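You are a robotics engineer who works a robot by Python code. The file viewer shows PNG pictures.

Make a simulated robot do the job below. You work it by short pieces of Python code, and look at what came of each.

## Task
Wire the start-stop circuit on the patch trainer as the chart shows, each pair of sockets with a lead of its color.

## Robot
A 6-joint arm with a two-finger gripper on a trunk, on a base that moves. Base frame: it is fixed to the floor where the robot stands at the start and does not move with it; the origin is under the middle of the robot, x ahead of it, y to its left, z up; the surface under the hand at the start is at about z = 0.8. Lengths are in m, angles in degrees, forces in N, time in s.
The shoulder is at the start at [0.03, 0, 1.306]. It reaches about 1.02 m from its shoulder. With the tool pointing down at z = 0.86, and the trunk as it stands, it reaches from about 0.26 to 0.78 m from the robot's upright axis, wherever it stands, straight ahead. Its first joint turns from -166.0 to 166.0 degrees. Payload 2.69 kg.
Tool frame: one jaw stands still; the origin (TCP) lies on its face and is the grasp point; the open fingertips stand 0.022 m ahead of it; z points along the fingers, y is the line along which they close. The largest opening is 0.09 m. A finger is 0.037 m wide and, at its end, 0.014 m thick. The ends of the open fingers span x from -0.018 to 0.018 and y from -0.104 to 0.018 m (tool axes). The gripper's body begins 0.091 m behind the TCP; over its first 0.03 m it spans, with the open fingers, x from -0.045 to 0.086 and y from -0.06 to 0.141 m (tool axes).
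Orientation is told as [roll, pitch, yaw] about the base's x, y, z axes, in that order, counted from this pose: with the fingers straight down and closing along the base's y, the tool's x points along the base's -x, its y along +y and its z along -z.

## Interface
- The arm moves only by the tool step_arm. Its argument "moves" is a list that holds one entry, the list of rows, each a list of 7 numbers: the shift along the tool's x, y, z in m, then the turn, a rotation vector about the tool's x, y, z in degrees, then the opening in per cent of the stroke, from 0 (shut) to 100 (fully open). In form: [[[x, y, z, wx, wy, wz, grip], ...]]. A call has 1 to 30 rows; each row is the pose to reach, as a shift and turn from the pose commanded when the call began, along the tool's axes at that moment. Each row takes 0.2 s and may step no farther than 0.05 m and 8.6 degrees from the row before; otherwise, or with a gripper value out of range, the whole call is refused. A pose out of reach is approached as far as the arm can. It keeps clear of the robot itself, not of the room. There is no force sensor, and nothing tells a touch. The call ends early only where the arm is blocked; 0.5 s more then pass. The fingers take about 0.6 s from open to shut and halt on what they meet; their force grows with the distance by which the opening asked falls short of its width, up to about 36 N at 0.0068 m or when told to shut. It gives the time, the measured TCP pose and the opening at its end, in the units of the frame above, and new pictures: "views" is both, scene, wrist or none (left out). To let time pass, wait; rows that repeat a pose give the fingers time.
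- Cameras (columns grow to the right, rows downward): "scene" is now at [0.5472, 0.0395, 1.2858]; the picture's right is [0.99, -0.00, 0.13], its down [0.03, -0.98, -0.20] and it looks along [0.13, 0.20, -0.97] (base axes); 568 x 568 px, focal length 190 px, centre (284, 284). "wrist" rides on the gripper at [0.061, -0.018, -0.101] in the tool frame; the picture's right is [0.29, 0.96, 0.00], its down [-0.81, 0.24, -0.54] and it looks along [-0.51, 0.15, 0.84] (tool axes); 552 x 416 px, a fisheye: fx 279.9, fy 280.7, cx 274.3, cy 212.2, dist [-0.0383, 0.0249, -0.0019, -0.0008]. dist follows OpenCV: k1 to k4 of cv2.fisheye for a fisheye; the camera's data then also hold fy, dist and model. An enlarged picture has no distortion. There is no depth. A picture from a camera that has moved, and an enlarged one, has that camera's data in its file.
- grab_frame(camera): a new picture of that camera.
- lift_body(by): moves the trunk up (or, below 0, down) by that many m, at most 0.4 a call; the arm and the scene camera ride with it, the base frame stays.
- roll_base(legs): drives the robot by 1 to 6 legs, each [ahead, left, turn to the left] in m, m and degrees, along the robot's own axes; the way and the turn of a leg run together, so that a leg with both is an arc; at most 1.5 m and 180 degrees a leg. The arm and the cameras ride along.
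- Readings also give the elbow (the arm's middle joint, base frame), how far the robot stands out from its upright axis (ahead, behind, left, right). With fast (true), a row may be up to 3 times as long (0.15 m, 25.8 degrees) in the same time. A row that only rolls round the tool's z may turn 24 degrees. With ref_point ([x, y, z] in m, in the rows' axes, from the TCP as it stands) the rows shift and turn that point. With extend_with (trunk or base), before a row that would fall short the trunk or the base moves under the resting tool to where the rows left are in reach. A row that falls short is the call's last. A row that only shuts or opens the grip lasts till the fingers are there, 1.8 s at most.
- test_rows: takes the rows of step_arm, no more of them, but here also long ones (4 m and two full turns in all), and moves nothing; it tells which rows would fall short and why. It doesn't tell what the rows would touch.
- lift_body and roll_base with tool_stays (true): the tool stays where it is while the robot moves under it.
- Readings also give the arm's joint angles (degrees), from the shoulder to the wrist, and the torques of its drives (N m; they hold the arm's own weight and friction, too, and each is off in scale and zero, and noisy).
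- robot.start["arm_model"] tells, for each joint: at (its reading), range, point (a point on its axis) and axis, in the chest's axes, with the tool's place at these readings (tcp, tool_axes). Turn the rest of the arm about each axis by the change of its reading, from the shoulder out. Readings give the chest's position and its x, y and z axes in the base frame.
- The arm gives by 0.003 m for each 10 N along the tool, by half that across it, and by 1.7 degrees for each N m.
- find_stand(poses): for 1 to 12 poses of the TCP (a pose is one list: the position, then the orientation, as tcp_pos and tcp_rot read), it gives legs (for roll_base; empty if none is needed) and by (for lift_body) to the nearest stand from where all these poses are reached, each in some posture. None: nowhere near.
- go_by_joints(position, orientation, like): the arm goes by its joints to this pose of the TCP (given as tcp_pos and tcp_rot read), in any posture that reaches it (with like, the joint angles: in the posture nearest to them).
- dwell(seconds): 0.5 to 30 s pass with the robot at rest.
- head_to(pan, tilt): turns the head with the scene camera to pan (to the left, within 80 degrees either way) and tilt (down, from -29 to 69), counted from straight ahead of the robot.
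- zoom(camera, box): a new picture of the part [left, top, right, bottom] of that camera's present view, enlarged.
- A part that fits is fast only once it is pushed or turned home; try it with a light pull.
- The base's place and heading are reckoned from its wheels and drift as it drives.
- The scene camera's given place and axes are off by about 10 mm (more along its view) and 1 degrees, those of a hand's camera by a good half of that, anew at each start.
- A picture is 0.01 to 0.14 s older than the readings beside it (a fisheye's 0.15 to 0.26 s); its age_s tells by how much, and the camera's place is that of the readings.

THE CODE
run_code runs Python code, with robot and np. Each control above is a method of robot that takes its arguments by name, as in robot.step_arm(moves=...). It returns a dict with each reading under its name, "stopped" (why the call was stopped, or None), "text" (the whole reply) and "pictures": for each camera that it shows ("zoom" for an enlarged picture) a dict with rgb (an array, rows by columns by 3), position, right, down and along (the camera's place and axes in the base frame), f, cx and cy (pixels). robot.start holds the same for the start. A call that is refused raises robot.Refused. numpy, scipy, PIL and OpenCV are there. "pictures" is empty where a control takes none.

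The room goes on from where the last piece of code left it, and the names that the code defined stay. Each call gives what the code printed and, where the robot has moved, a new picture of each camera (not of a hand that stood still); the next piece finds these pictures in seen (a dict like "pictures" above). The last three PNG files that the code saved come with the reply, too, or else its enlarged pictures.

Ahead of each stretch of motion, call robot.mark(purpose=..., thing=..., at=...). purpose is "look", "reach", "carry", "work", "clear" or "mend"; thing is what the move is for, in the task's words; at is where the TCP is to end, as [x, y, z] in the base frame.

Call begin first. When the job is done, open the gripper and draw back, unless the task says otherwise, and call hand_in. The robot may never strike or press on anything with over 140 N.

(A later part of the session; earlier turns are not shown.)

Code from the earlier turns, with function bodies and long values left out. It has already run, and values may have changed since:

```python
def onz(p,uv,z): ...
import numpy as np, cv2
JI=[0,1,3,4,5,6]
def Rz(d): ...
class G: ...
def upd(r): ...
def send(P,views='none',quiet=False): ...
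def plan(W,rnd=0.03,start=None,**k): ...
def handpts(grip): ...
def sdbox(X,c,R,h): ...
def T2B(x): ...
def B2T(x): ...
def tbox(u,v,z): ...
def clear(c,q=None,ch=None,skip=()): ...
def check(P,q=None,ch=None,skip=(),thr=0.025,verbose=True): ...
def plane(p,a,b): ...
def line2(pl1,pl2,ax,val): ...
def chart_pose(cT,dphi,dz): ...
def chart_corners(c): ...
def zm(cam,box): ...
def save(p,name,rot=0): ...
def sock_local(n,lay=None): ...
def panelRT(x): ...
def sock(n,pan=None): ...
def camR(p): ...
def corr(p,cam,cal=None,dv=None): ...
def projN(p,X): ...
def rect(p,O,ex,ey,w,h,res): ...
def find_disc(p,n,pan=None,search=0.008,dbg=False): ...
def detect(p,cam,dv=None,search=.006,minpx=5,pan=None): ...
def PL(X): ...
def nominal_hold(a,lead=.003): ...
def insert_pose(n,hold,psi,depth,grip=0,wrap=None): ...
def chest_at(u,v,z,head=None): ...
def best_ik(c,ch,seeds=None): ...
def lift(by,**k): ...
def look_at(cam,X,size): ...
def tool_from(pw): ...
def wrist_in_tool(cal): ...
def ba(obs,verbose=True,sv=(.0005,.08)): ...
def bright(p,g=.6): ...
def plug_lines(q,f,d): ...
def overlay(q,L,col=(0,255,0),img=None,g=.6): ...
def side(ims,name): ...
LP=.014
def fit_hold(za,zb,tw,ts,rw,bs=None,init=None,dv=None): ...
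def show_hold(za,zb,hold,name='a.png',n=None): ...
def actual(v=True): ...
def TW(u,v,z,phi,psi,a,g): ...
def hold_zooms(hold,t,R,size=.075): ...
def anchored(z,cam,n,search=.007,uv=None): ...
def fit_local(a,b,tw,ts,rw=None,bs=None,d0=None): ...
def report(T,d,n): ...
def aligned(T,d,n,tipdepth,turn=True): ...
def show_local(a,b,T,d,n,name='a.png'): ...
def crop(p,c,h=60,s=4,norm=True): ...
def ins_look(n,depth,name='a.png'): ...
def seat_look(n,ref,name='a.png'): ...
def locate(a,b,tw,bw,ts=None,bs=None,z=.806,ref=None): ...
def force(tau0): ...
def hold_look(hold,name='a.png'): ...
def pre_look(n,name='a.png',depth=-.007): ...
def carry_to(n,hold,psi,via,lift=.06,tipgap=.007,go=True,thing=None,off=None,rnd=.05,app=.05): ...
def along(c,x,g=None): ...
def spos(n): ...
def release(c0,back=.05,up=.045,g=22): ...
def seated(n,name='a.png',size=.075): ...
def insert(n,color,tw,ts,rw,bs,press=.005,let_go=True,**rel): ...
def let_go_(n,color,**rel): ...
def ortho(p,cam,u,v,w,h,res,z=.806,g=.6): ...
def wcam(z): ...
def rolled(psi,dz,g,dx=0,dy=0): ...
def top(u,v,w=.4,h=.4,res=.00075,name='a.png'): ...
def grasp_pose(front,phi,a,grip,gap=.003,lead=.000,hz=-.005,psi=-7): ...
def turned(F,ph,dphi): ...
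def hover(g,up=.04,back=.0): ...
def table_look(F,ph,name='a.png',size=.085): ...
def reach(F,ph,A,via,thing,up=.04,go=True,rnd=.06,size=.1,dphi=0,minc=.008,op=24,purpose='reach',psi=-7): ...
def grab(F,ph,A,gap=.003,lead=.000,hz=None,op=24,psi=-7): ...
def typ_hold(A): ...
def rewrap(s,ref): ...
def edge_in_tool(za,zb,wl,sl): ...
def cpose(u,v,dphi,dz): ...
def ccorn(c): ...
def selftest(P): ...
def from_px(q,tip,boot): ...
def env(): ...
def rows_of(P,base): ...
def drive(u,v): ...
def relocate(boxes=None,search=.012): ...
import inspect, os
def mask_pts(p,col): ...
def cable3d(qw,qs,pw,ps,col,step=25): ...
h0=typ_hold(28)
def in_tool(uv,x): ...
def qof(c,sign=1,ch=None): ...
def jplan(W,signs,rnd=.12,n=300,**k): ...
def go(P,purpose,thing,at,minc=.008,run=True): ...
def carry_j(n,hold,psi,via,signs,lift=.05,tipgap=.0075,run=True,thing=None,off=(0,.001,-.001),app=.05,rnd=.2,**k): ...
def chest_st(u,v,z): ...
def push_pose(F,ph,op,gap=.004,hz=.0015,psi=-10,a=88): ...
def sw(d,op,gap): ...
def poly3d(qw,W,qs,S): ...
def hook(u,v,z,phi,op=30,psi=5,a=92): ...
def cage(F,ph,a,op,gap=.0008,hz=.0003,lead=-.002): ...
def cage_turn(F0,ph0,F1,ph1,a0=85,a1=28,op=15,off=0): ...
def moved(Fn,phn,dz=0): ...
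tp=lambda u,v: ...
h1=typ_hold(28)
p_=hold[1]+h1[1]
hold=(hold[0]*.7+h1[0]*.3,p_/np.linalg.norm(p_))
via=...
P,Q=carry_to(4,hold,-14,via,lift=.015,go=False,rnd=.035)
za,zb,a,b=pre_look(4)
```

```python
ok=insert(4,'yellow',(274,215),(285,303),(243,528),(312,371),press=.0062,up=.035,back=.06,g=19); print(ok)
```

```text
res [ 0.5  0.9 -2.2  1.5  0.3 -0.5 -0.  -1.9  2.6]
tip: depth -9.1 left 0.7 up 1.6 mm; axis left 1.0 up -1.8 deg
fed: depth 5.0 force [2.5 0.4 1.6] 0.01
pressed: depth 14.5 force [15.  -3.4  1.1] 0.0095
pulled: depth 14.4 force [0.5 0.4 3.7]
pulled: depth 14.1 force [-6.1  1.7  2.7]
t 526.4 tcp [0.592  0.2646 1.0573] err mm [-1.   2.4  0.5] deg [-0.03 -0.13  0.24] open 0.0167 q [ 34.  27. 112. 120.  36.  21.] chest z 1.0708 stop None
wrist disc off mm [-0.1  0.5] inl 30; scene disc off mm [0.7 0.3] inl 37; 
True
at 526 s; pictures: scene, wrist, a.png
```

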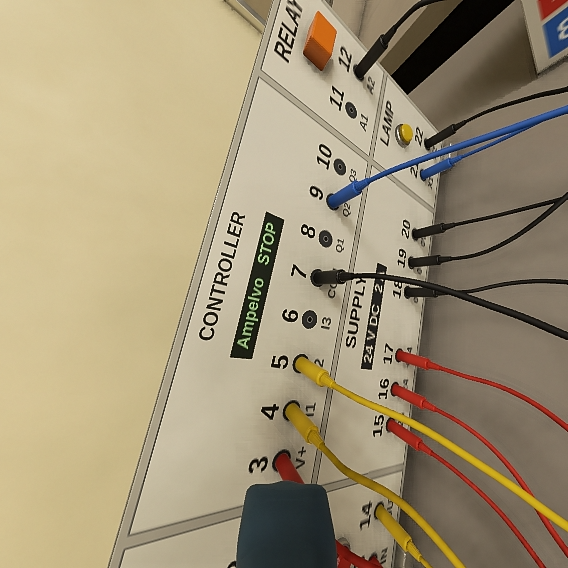

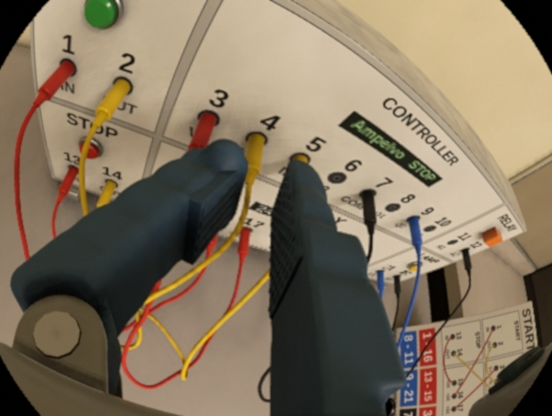

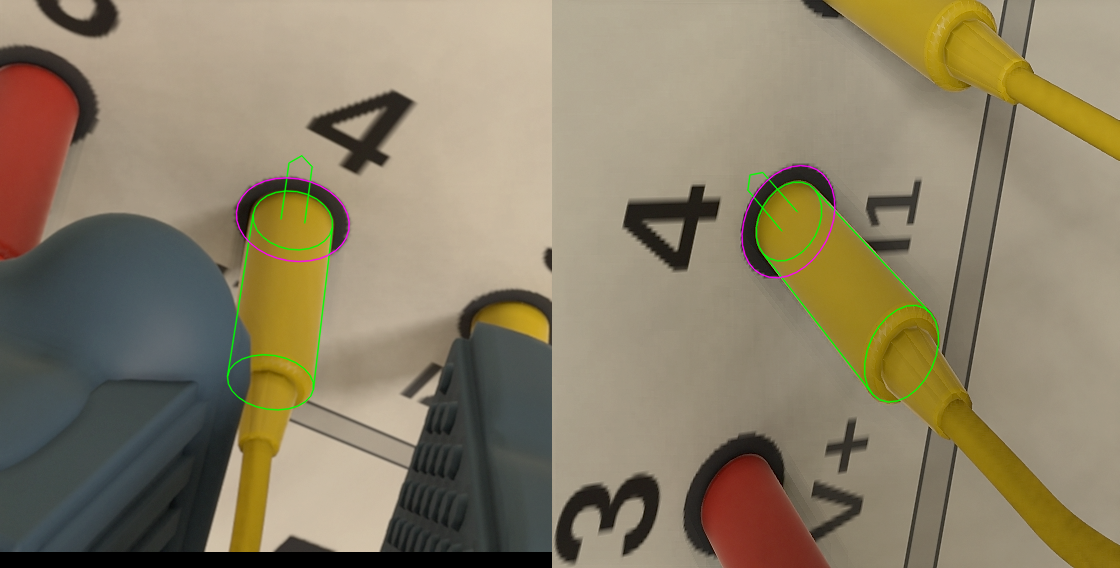

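```python
def qq(c,ch,sign):
    try: return np.round(qof(c,sign,ch)[JI]).astype(int).tolist()
    except Exception: return None
for tip,ph_ in(((.512,.70),205),((.533,.665),203)):
    ph=ph_+G.th;F=T2B([*tip,.806])-Rz(ph)[:,0]*LP
    for cz in(1.07,1.17):
        print(tip,cz,[qq(grasp_pose(*turned(F,ph,dp),29,24),chest_st(.04,.55,cz),1) for dp in(5,13,20)])
for st in((0,0),(0,.1)):
  for cz in(1.02,1.07,1.15):
    ch=chest_st(*st,cz);print(st,cz)
    print('  8',[qq(insert_pose(8,h0,psi,0),ch,-1) for psi in(-14,-22)],' 11',[qq(insert_pose(11,h0,psi,0),ch,-1) for psi in(-16,-26)])
    print('  regrip',[qq(grasp_pose(T2B([.46,-.2,.806]),p_+G.th,28,24),ch,-1) for p_ in(-110,-95,-80)])
for n in(8,11):
    for psi in(-14,-22,-30): print(n,psi,{k:round(v*1000) for k,v in clear(insert_pose(n,h0,psi,0)).items() if v<.03 and k[1]!='panel'})
```

```text
(0.512, 0.7) 1.07 [[-34, 75, 54, -4, 112, -11], [-36, 74, 56, -9, 111, -16], [-38, 73, 58, -13, 109, -19]]
(0.512, 0.7) 1.17 [[-34, 88, 43, -4, 111, -11], [-36, 87, 45, -9, 109, -15], [-38, 85, 48, -13, 107, -19]]
(0.533, 0.665) 1.07 [[-30, 76, 51, -5, 114, -13], [-32, 75, 53, -11, 112, -18], [-34, 74, 56, -15, 110, -21]]
(0.533, 0.665) 1.17 [[-30, 90, 38, -5, 113, -13], [-32, 88, 41, -11, 111, -17], [-34, 87, 45, -15, 108, -21]]
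(0, 0) 1.02
  8 [[-14, 20, 119, 30, -25, 143], [-17, 21, 119, 38, -30, 130]]  11 [[4, 22, 116, -8, -23, 168], [1, 23, 117, 7, -27, 147]]
  regrip [[-15, 49, 107, 125, -75, 150], [-17, 45, 118, 112, -67, 155], [-18, 42, 129, 94, -63, 162]]
(0, 0) 1.07
  8 [[-14, 26, 120, 24, -32, 150], [-17, 27, 120, 31, -35, 138]]  11 [[4, 27, 118, -7, -29, 166], [1, 28, 119, 6, -33, 148]]
  regrip [[-15, 55, 105, 124, -72, 154], [-17, 52, 116, 110, -66, 159], [-18, 50, 127, 92, -62, 168]]
(0, 0) 1.15
  8 [[-14, 36, 121, 19, -41, 156], [-17, 37, 121, 26, -44, 145]]  11 [[4, 37, 118, -5, -39, 164], [1, 38, 119, 4, -43, 150]]
  regrip [[-15, 65, 100, 123, -70, 158], [-17, 63, 111, 107, -64, 165], [-18, 62, 121, 88, -62, 175]]
(0, 0.1) 1.02
  8 [[-2, 21, 118, 2, -23, 163], [-4, 21, 119, 14, -26, 146]]  11 [[15, 26, 110, -36, -23, -171], [13, 26, 112, -18, -25, 164]]
  regrip [[-4, 49, 107, 116, -71, 147], [-4, 45, 118, 100, -64, 153], [-3, 42, 129, 80, -60, 162]]
(0, 0.1) 1.07
  8 [[-2, 26, 119, 2, -30, 163], [-4, 27, 120, 11, -33, 149]]  11 [[15, 31, 111, -29, -28, -179], [13, 31, 113, -14, -31, 161]]
  regrip [[-4, 55, 104, 114, -69, 151], [-4, 52, 116, 98, -63, 158], [-3, 50, 126, 77, -61, 168]]
(0, 0.1) 1.15
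  8 [[-2, 36, 120, 1, -40, 164], [-4, 37, 120, 9, -43, 152]]  11 [[15, 40, 112, -22, -37, 174], [13, 40, 113, -11, -40, 157]]
  regrip [[-4, 66, 99, 113, -67, 156], [-4, 63, 110, 95, -63, 165], [-3, 62, 121, 74, -63, 175]]
8 -14 {('fix', 'p9'): 9, ('mov', 'p9'): 24, ('mov', 'p7'): 2}
8 -22 {('fix', 'p9'): 8, ('mov', 'p9'): 23, ('mov', 'p7'): 3}
8 -30 {('fix', 'p9'): 9, ('mov', 'p9'): 23, ('fix', 'p7'): 30, ('mov', 'p7'): 1}
11 -14 {('fix', 'p12'): 18, ('fix', 'relay'): 5, ('mov', 'relay'): 14}
11 -22 {('fix', 'p12'): 18, ('fix', 'relay'): 4, ('mov', 'relay'): 18}
11 -30 {('fix', 'p12'): 19, ('fix', 'relay'): 7, ('mov', 'relay'): 22}
at 526 s; pictures: none, as the robot has not moved
```

```python
ph=205+G.th;F=T2B([.513,.70,.806])-Rz(ph)[:,0]*LP
via=[TW(.55,.28,1.11,35,-10,42,24),TW(.54,.52,1.05,100,-7,62,26),TW(.55,.68,.98,160,-7,68,28),TW(.553,.72,.91,207,-7,48,28)]
za,zb,a,b=reach(F,ph,31,via,'blue lead, plug for socket 8',dphi=14,op=28,up=.032,rnd=.04)
```

```text
rows 32 ikerr 0.0000 margin 4 maxdq 14 qend [-37.  70.  58.  -9. 111. -16.] min elbow 58 min|j6| 36
  near: mov/table 24@31, mov/p3 26@0, fix/table 29@31
rows 1 ikerr 0.0000 margin 6 maxdq 4 qend [-37.  73.  56.  -9. 109. -16.] min elbow 56 min|j6| 109
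  near: body/table 22@0, head/table 28@0
t 534.3 tcp [0.4007 0.8175 0.8553] err mm [-0.4 -0.  -0.3] deg [-0.33 -0.18 -0.08] open 0.0247 q [-37.  68.  60.  -9. 110. -16.] chest z 1.0711 stop None
true-cmd mm [-1.5 -0.2  0.4] deg [-0.35 -0.12 -0.05]
at 534 s; pictures: scene, wrist, a.png
```

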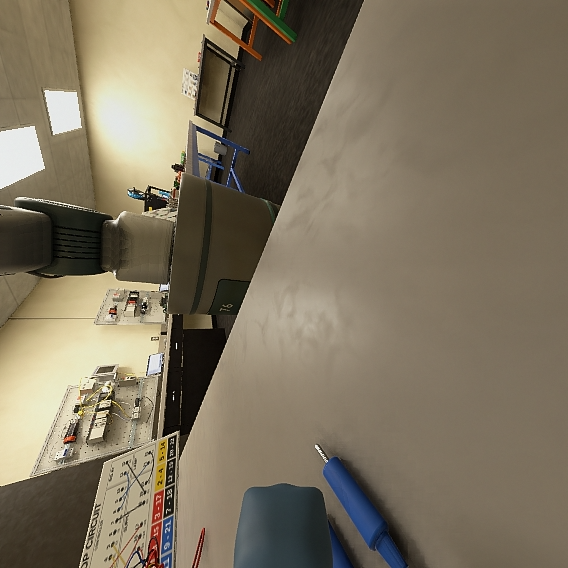

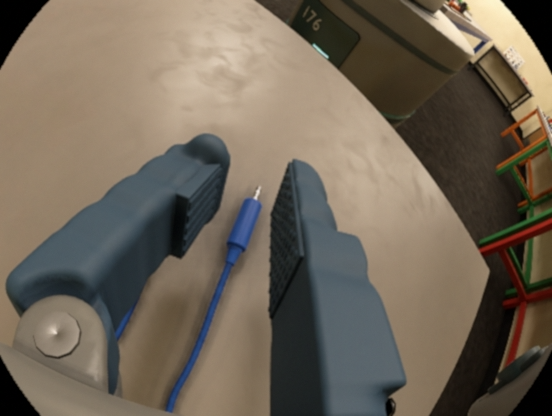

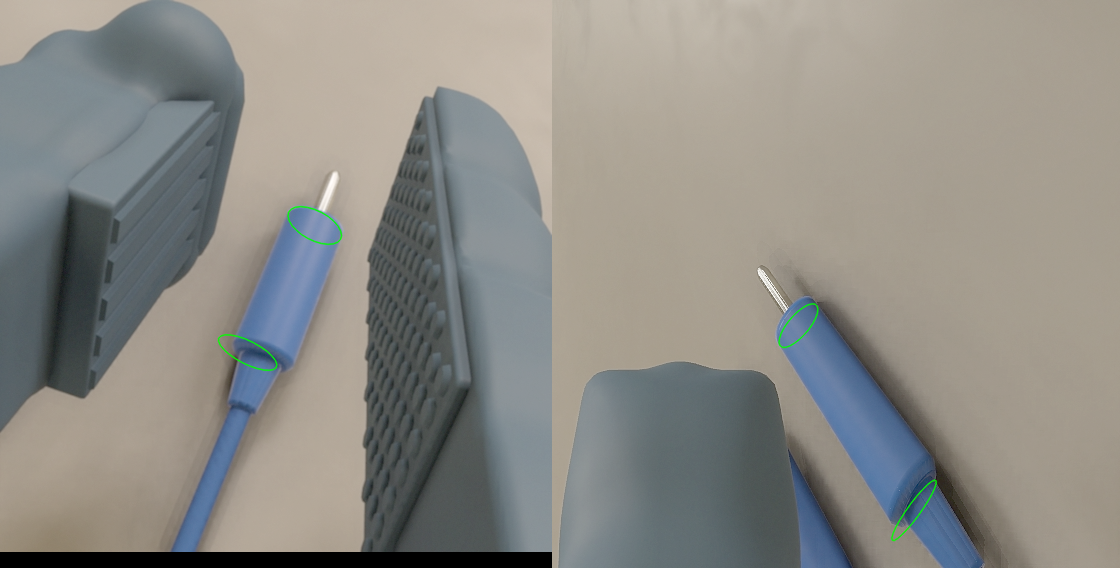

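```python
F,ph=locate(a,b,(336,172),(243,407));dp=G.cmd[3]-ph;print(dp)
g=grasp_pose(*turned(F,ph,dp),28.5,24);print(np.round(qof(g,1)[JI]))
t,R=grab(*turned(F,ph,dp),28.5,gap=.004,lead=.0005,op=26); 
hold=typ_hold(28.5); za,zb=hold_look(hold)[:2]
```

```text
wrist: tip [0.5134 0.6989 0.806 ] len 54.9 phi(table) 210.4
8.600331147399686
[-37.  74.  55.  -9. 111. -16.]
touch -11.5 N; t 536.1 tcp [0.4031 0.8168 0.8235] err mm [ 0.5 -1.6  0.4] deg [-0.77 -0.21  0.  ] open 0.0101 q [-37.  74.  55. -10. 112. -16.] chest z 1.0722 stop None
true-cmd mm [ 0.4 -0.9  1.2] deg [-0.77 -0.24 -0.04]
force [ 1.2  3.5 -8.9] C1 z 0.7982 reading 0.7974
at 536 s; pictures: scene, wrist, a.png
```

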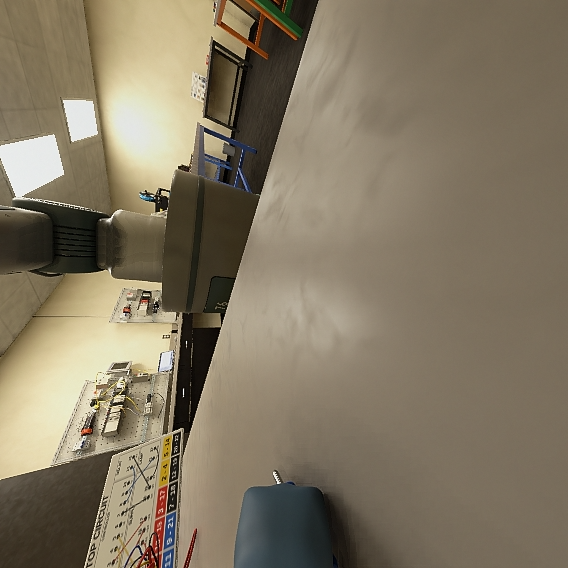

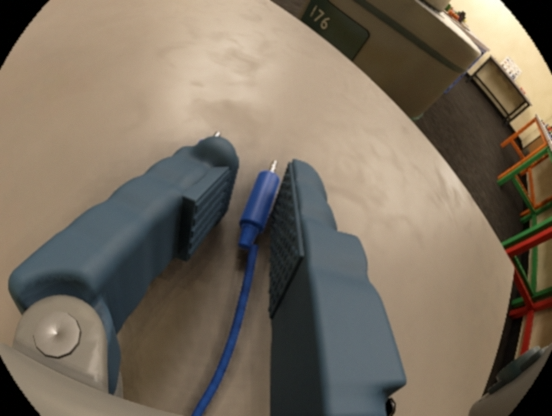

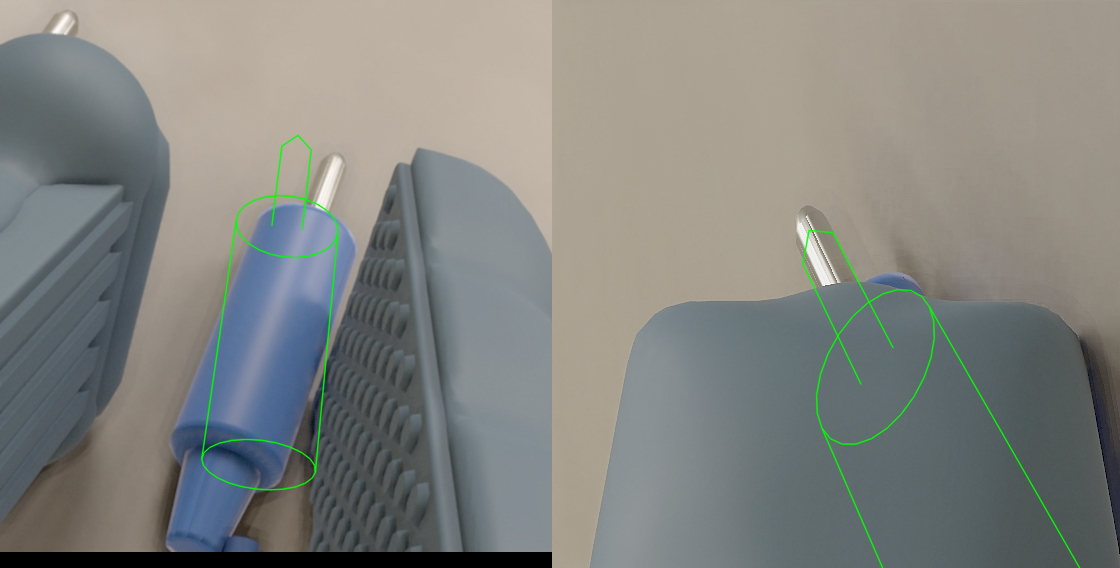

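```python
x=B2T(G.cmd[:3]);print(x)
via=[TW(x[0],x[1],.87,219,-7,38,0),TW(.56,.72,.99,190,-7,68,0),TW(.57,.71,1.07,145,-7,72,0),TW(.58,.70,1.18,98,-7,58,0),TW(.55,.66,1.31,68,-7,42,0),TW(.49,.50,1.315,55,-8,34,0)]
P=plan(via,rnd=.04);Q,w,me,mm=check(P,thr=.03,skip=(('fix','table'),('mov','table')));print(np.round(Q[::3][:,JI]));assert selftest(P) and mm>1.5
robot.mark(purpose='carry',thing='blue lead, plug for socket 8',at=[float(x) for x in insert_pose(8,hold,-16,0)[:3]])
send(P);actual()
za,zb=hold_look(hold)[:2]
```

```text
[0.5477 0.7249 0.8231]
rows 28 ikerr 0.0000 margin 5 maxdq 7 qend [ 22.  -9. 110.  58.  78.  75.] min elbow 57 min|j6| 69
  near: 
[[-36.  72.  57.  -9. 110. -16.]
 [-32.  54.  72.  -0.  96. -11.]
 [-28.  39.  84.   8.  82.  -1.]
 [-25.  31.  89.  14.  77.  16.]
 [-22.  25.  91.  19.  74.  36.]
 [-19.  21.  91.  26.  75.  54.]
 [-15.  14.  93.  34.  73.  71.]
 [ -9.   3.  98.  44.  70.  84.]
 [  8.  -8. 107.  54.  72.  82.]
 [ 22.  -9. 110.  58.  78.  75.]]
t 542.9 tcp [0.3878 0.5897 1.314 ] err mm [ 0.   3.1 -1. ] deg [-0.04 -0.28  0.1 ] open 0.0101 q [ 21. -10. 110.  58.  78.  75.] chest z 1.0713 stop None
true-cmd mm [-2.3  2.8 -0.3] deg [-0.01 -0.28  0.12]
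at 544 s; pictures: scene, wrist, a.png
```

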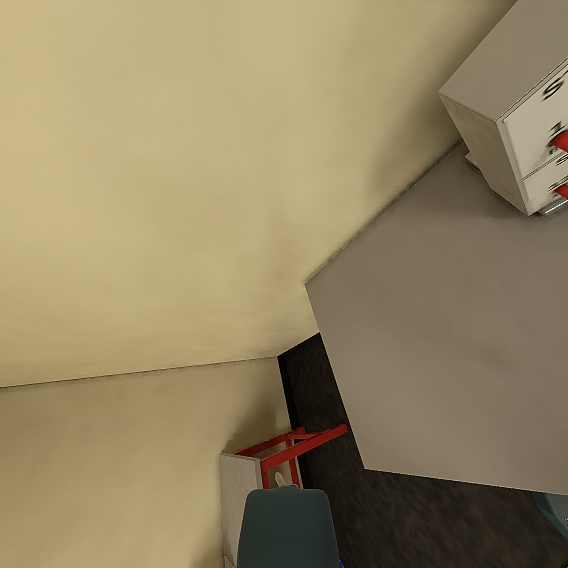

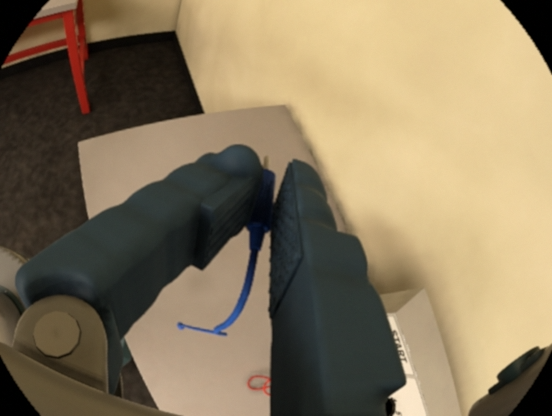

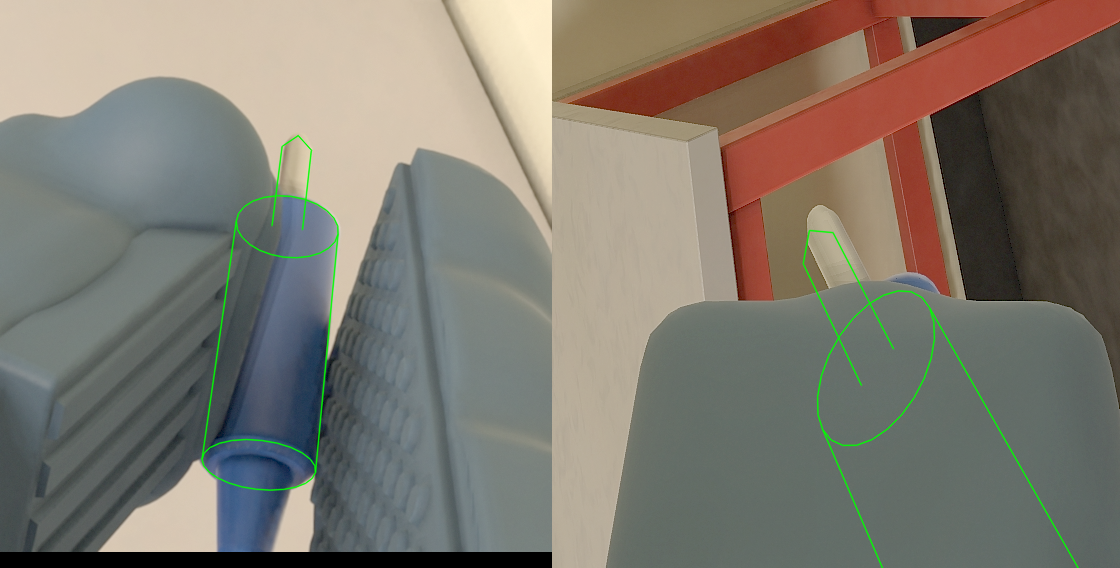

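```python
hold=fit_hold(za,zb,(296,134),(266,207),(257,465),(293,275),init=hold)
pw=robot.grab_frame(camera='wrist')['pictures']['wrist'];qw=corr(pw,'wrist');Xh=B2T(onz(qw,(180,326),.87));print('hangs at',Xh,'tcp',B2T(G.p))
print(G.chart, np.round(B2T(G.chart_park2[:3]),3),G.chart_park2)
if Xh[0]<.49:
    robot.mark(purpose='carry',thing='blue lead, plug for socket 8',at=[float(x) for x in insert_pose(8,hold,-16,0)[:3]])
    r=drive(0,0);relocate()
```

```text
hold f mm [-2.3 -7.9 35.6] alpha 28.7 yaw -3.3 res [ 1.5  0.3 -2.3  2.9  0.  -2.9  4. ]
hangs at [0.4435 0.4433 0.87  ] tcp [0.4906 0.5031 1.314 ]
(array([ 0.437 , -0.4465,  1.056 ]), -89.7) [ 0.435 -0.432  1.046] [  0.5072  -0.3397   1.0463 191.3078 -31.      90.       0.    ]
stand [-0.0033 -0.0144] -1.3 None
t 548.1 tcp [0.4502 0.0315 1.3132] err mm [ 0.   3.1 -1.8] deg [-0.24 -0.23  0.1 ] open 0.0101 q [ 21. -10. 110.  58.  78.  75.] chest z 1.0711 stop None
seen [(6, [6.4, -0.9]), (8, [6.2, -0.8]), (10, [6.0, -0.8]), (11, [5.9, -0.9])] 4
panel shift mm [ 1.6 -5.8] turn 0.00 rms 0.15 sd [0.23 0.12 0.1 ]
at 549 s; pictures: scene, wrist, 1066_zoom.png, 1067_zoom.png
```

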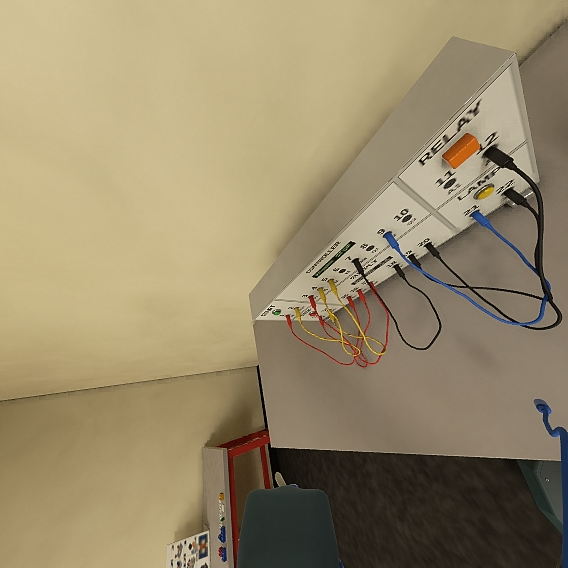

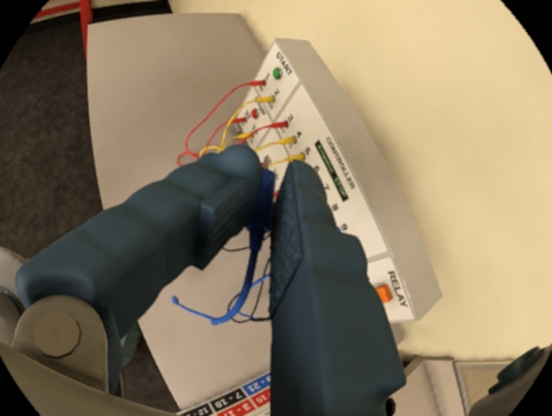

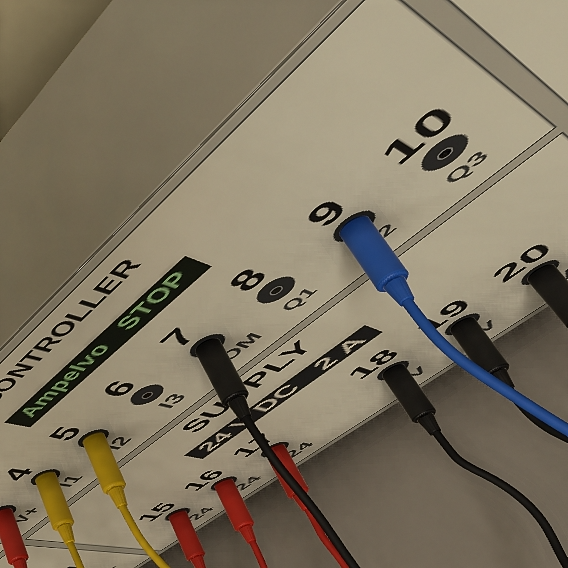

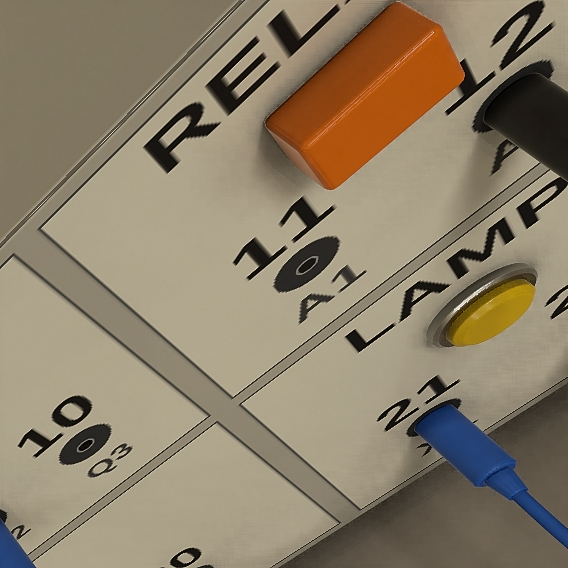

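```python
top(.52,-.1,w=.6,h=.44,res=.0008,name='b.png');print(B2T(G.cmd[:3]),G.cmd[3]-G.th)
print(np.round(ccorn(G.chart_park2),3) if 'ccorn' in globals() else None)
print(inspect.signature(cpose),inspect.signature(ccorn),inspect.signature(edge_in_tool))
print([k for k in vars(G) if not k.startswith('__')])
```

```text
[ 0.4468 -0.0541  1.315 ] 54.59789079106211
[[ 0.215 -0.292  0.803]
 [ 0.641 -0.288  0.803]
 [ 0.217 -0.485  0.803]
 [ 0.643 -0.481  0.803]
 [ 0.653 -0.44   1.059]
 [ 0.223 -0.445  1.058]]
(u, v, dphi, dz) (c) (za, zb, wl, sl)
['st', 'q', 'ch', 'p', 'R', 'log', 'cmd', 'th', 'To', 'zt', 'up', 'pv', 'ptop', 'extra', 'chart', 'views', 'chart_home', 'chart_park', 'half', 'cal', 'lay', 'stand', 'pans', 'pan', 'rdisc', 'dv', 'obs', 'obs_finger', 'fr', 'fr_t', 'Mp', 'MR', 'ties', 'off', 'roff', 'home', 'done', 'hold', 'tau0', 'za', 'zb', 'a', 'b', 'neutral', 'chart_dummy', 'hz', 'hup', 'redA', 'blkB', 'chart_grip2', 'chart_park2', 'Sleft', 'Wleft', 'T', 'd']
at 552 s; pictures: b.png
```

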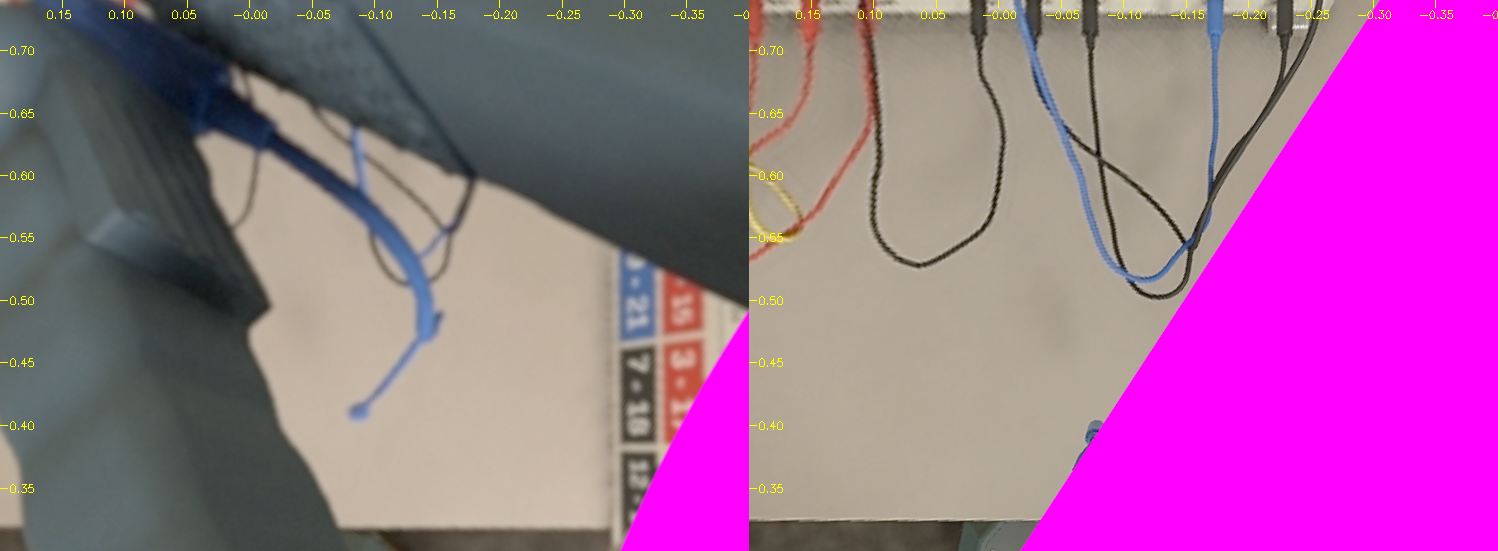

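```python
via=[TW(.47,-.15,1.315,18,-10,20,0),TW(.48,-.25,1.31,-55,-15,16,0),TW(.475,-.25,1.25,-55,-18,20,0),TW(.495,-.18,1.17,-45,-20,24,0),TW(.545,-.085,1.09,-25,-20,27,0),TW(.59,-.035,1.05,-9,-18,28,0)]
sg=[1,-1,-1,-1,-1,-1]
P,Q=carry_j(8,hold,-17,via,sg,lift=0.0001,tipgap=.009,run=False,v=.036,w=7)
```

```text
rows 30 ikerr 0.0000 margin 12 maxdq 12 qend [-16.  24. 123.  27. -33. 145.] min elbow 111 min|j6| 4
  near: fix/p9 8@29, mov/p7 13@29
True
[ 0.45  -0.058  1.316] [53. -9. 33.] [ 22.  -9. 111.  59.  77.  75.]
[ 0.465 -0.084  1.318] [ 41. -11.  28.] [ 24. -11. 115.  66.  68.  74.]
[ 0.472 -0.122  1.318] [ 27. -11.  23.] [ 27. -14. 120.  74.  58.  72.]
[ 0.485 -0.162  1.312] [ 13. -10.  20.] [ 26. -14. 123.  80.  44.  73.]
[ 0.511 -0.194  1.306] [ -1. -11.  21.] [ 20. -13. 122.  82.  25.  77.]
[ 0.523 -0.221  1.303] [-15. -12.  21.] [ 13. -12. 122.  85.   5.  80.]
[ 0.52  -0.241  1.302] [-29. -13.  20.] [  7. -11. 122.  87. -14.  84.]
[ 0.503 -0.251  1.305] [-43. -14.  18.] [  1.  -9. 121.  90. -33.  88.]
[ 0.481 -0.248  1.275] [-54. -17.  18.] [ -5.  -7. 123.  91. -49.  93.]
[ 0.488 -0.217  1.212] [-50. -19.  22.] [ -9.  -3. 129.  88. -50.  99.]
[ 0.506 -0.169  1.162] [-42. -20.  24.] [-14.   0. 133.  82. -48. 107.]
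[ 0.534 -0.119  1.119] [-32. -20.  25.] [-18.   5. 135.  72. -45. 116.]
[ 0.565 -0.068  1.079] [-19. -19.  26.] [-19.  10. 135.  56. -40. 127.]
[ 0.609 -0.027  1.042] [ -6. -17.  28.] [-17.  17. 133.  32. -36. 143.]
[ 0.66  -0.022  1.028] [ -3. -17.  28.] [-16.  23. 125.  27. -33. 145.]
at 552 s; pictures: scene, wrist
```

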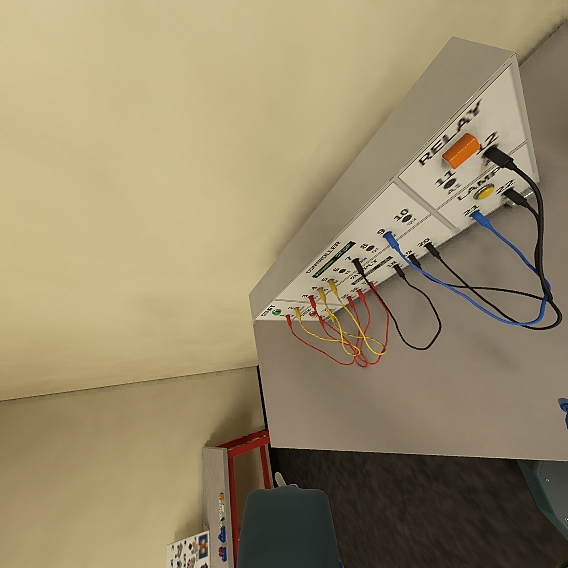

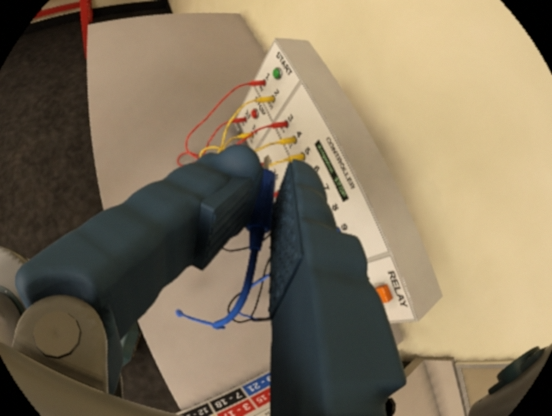

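```python
za,zb,a,b=carry_j(8,hold,-17,via,sg,lift=0.0001,tipgap=.009,v=.036,w=7,thing='blue lead, plug for socket 8',off=(0,0,0))
```

```text
rows 30 ikerr 0.0000 margin 12 maxdq 12 qend [-16.  24. 123.  28. -33. 145.] min elbow 111 min|j6| 4
  near: fix/p9 9@29, mov/p7 13@29
t 558.5 tcp [0.6601 0.1064 1.0252] err mm [-0.9  4.3  0.1] deg [-0.28 -0.28 -0.04] open 0.0101 q [-17.  24. 124.  28. -34. 144.] chest z 1.0719 stop None
wrist disc off mm [-1.5  1.2] inl 62; scene disc off mm [-0.3  0.3] inl 72;
at 560 s; pictures: scene, wrist, a.png, b.png
```

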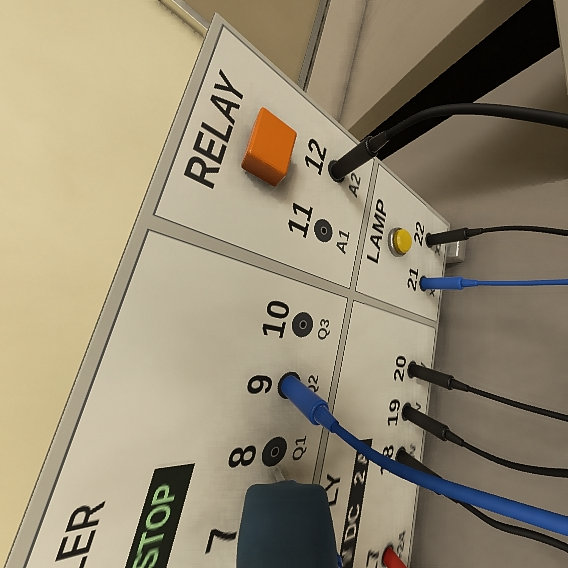

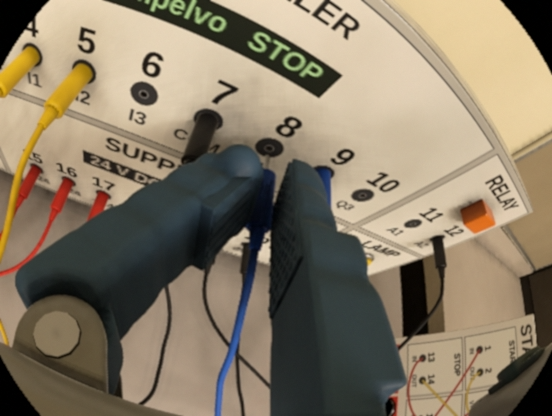

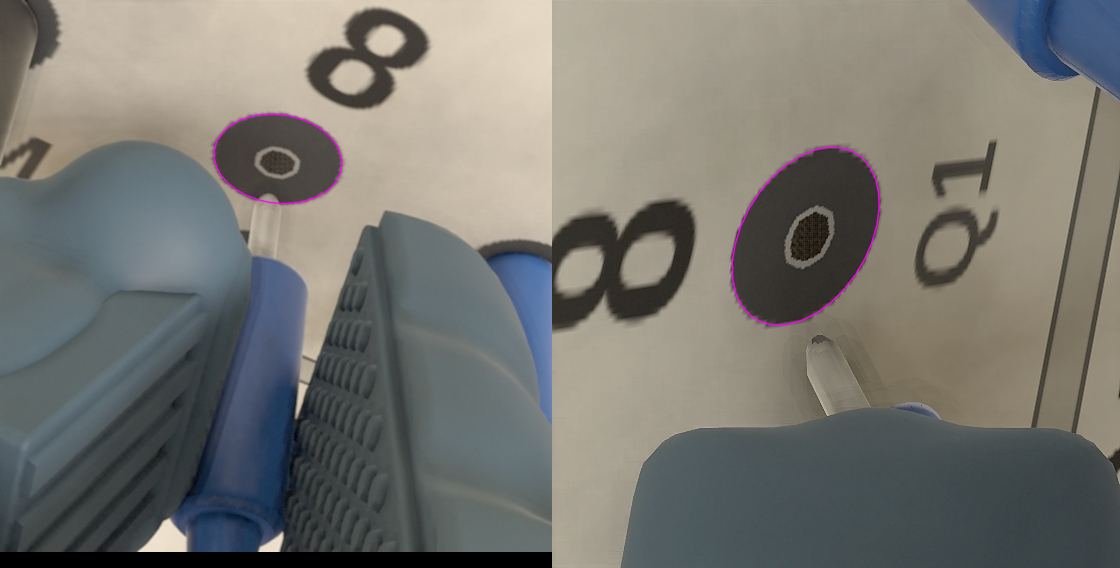

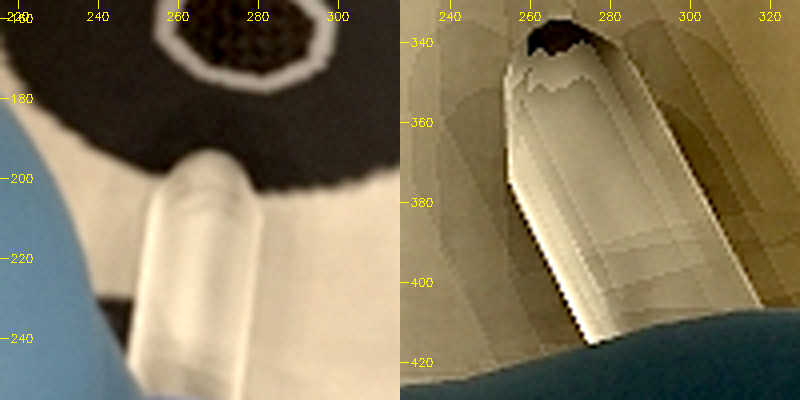

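```python
ok=insert(8,'blue',(268,195),(265,337),(228,518),(294,407),press=.0062,up=.035,back=.06,g=19); print(ok)
```

```text
res [ 1.   0.6 -2.1  2.  -0.1 -0.   0.  -2.3  3. ]
tip: depth -9.5 left 2.2 up 3.3 mm; axis left -0.5 up -0.1 deg
fed: depth 7.1 force [ 5.6 -0.6  0.4] 0.0101
pressed: depth 15.7 force [20.  -1.  -1.4] 0.0097
pulled: depth 15.0 force [-7.1 -0.8  3.5]
t 570.1 tcp [0.625  0.103  1.0564] err mm [-0.3  3.6 -0. ] deg [-0.35 -0.14  0.41] open 0.017 q [-18.  16. 129.  30. -32. 142.] chest z 1.0712 stop None
wrist disc off mm [-2.  -0.1] inl 35; scene disc off mm [-0.3  0.3] inl 39; 
True
at 570 s; pictures: scene, wrist, a.png
```

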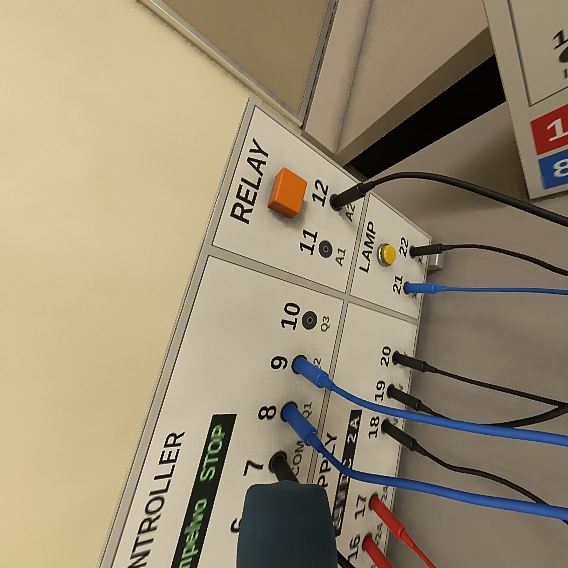

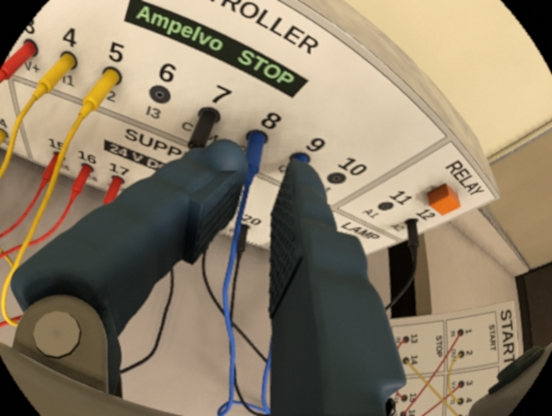

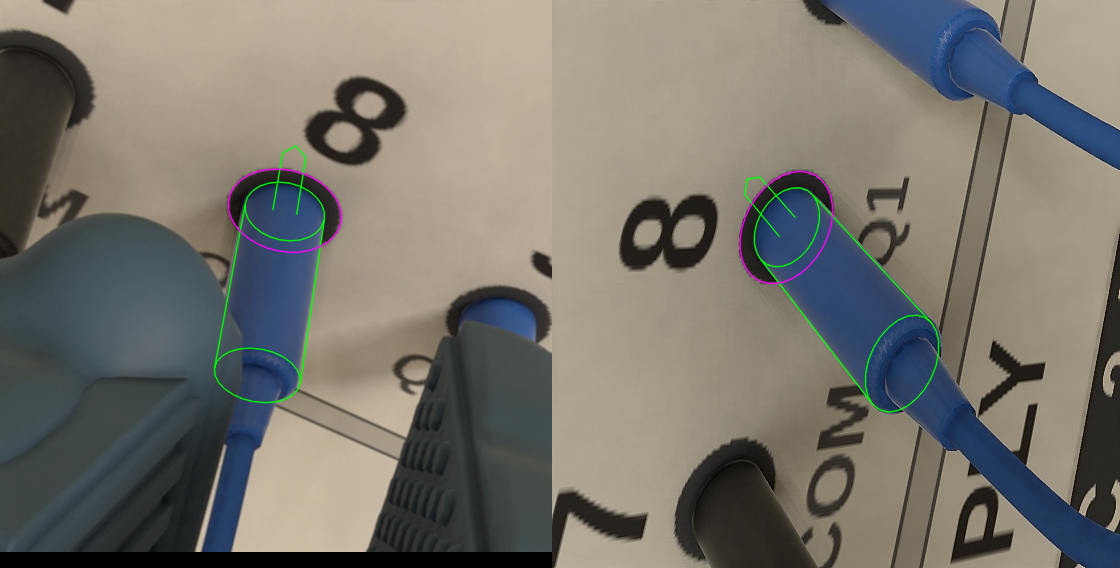

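```python
P=plan([TW(.57,-.06,1.07,-27,-16,31,24),TW(.49,-.12,1.02,-70,-10,35,26),TW(.465,-.145,.95,-92,-8,33,28)],rnd=.04)
go(P,'reach','blue lead, free plug for socket 11',T2B([.45,-.17,.824]))
top(.48,-.15,w=.36,h=.34,res=.0006,name='b.png')
```

```text
rows 14 ikerr 0.0000 margin 17 maxdq 14 qend [-20.  33. 118. 119. -68. 141.] min elbow 118 min|j6| 32
  near: mov/p7 25@0, mov/p8 27@0
t 573.5 tcp [ 0.4869 -0.053   0.9501] err mm [1.9 4.5 0.1] deg [-0.12 -0.38  0.14] open 0.0249 q [-20.  33. 119. 119. -68. 142.] chest z 1.0712 stop None
true-cmd mm [ 1.   4.2 -0.1] deg [-0.14 -0.43  0.13]
at 574 s; pictures: scene, wrist, b.png
```

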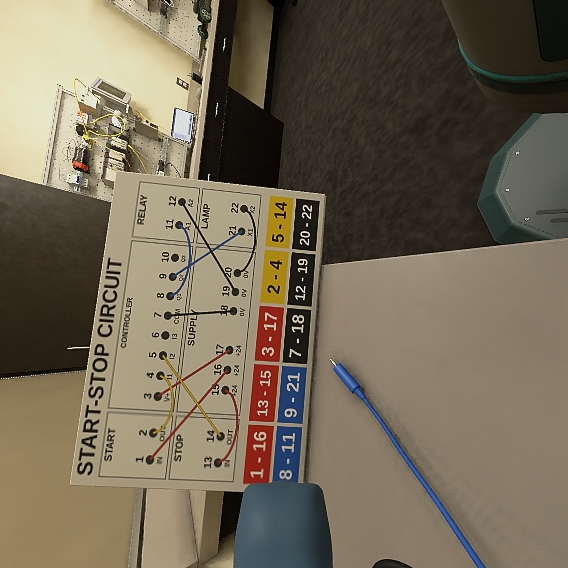

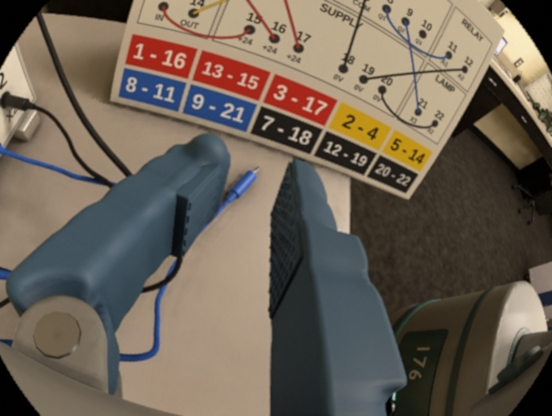

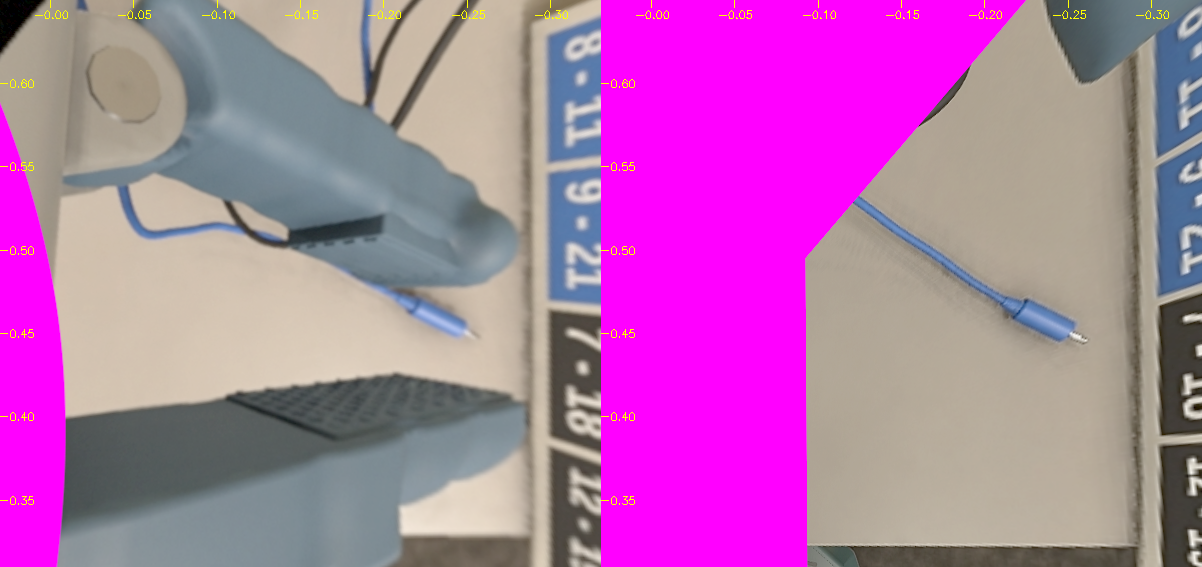

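```python
z=look_at('scene',T2B([.458,-.235,.806]),.1);q=corr(z,'scene');side([bright(z)],'c.png')
ph=-115+G.th;F=T2B([.448,-.259,.806])-Rz(ph)[:,0]*LP
za,zb,a,b=reach(F,ph,28,[],'blue lead, free plug for socket 11',dphi=14,op=28,up=.033)
```

```text
rows 6 ikerr 0.0000 margin 19 maxdq 5 qend [-11.  49. 113. 112. -68. 153.] min elbow 113 min|j6| 68
  near: mov/table 25@5
rows 1 ikerr 0.0000 margin 16 maxdq 5 qend [-11.  53. 112. 111. -67. 156.] min elbow 112 min|j6| 67
  near: body/table 17@0, head/table 20@0
t 575.2 tcp [ 0.4927 -0.1261  0.857 ] err mm [1.2 5.8 1. ] deg [-0.23 -0.32  0.24] open 0.0249 q [-12.  48. 114. 112. -68. 154.] chest z 1.0708 stop None
true-cmd mm [1.2 4.5 1.3] deg [-0.13 -0.35  0.22]
at 575 s; pictures: scene, wrist, c.png, a.png
```

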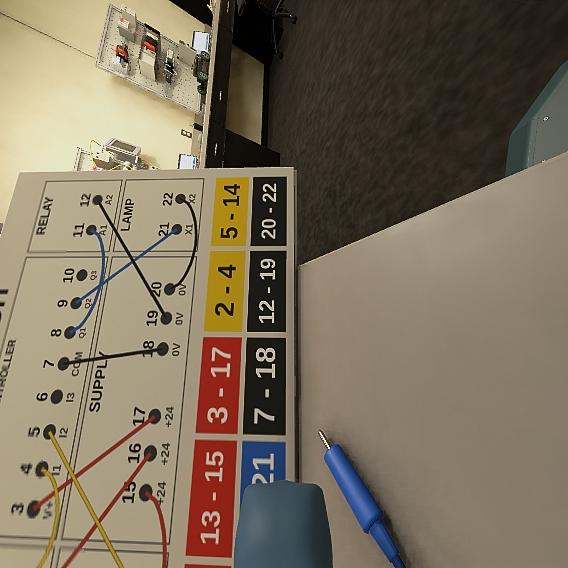

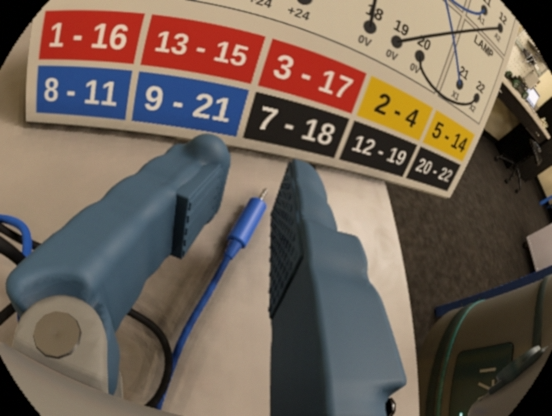

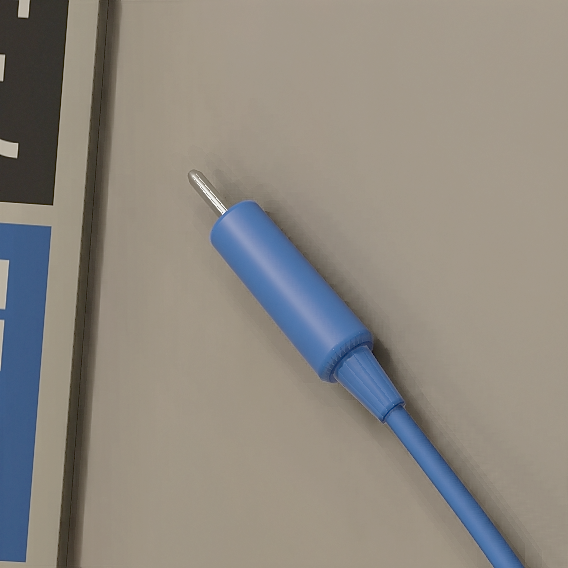

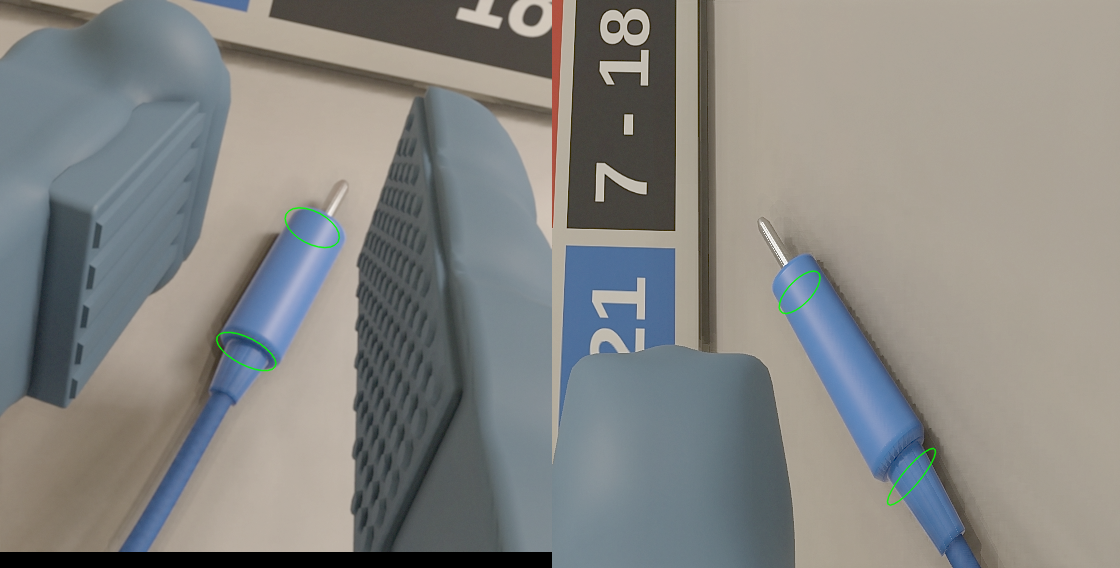

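```python
F,ph=locate(a,b,(345,181),(222,397),(209,218),(403,545))
t,R=grab(*turned(F,ph,13),28,gap=.0045,lead=.0005,op=28); 
hold=typ_hold(28); za,zb=hold_look(hold)[:2]
```

```text
wrist: tip [ 0.4463 -0.2589  0.806 ] len 55.6 phi(table) -116.6 | scene: diff mm [-1.1 -1.7  0. ] phi -117.0 | stereo z 0.8051 0.8054
touch -6.4 N; t 577.2 tcp [ 0.4944 -0.1347  0.8248] err mm [2.7 1.5 2.9] deg [-0.24 -0.31  0.2 ] open 0.0099 q [-11.  53. 110. 113. -68. 156.] chest z 1.0708 stop None
true-cmd mm [2.6 2.  2.9] deg [-0.48 -0.26  0.08]
force [ 0.1  3.3 -3.4] C1 z 0.7988 reading 0.7988
at 577 s; pictures: scene, wrist, a.png
```

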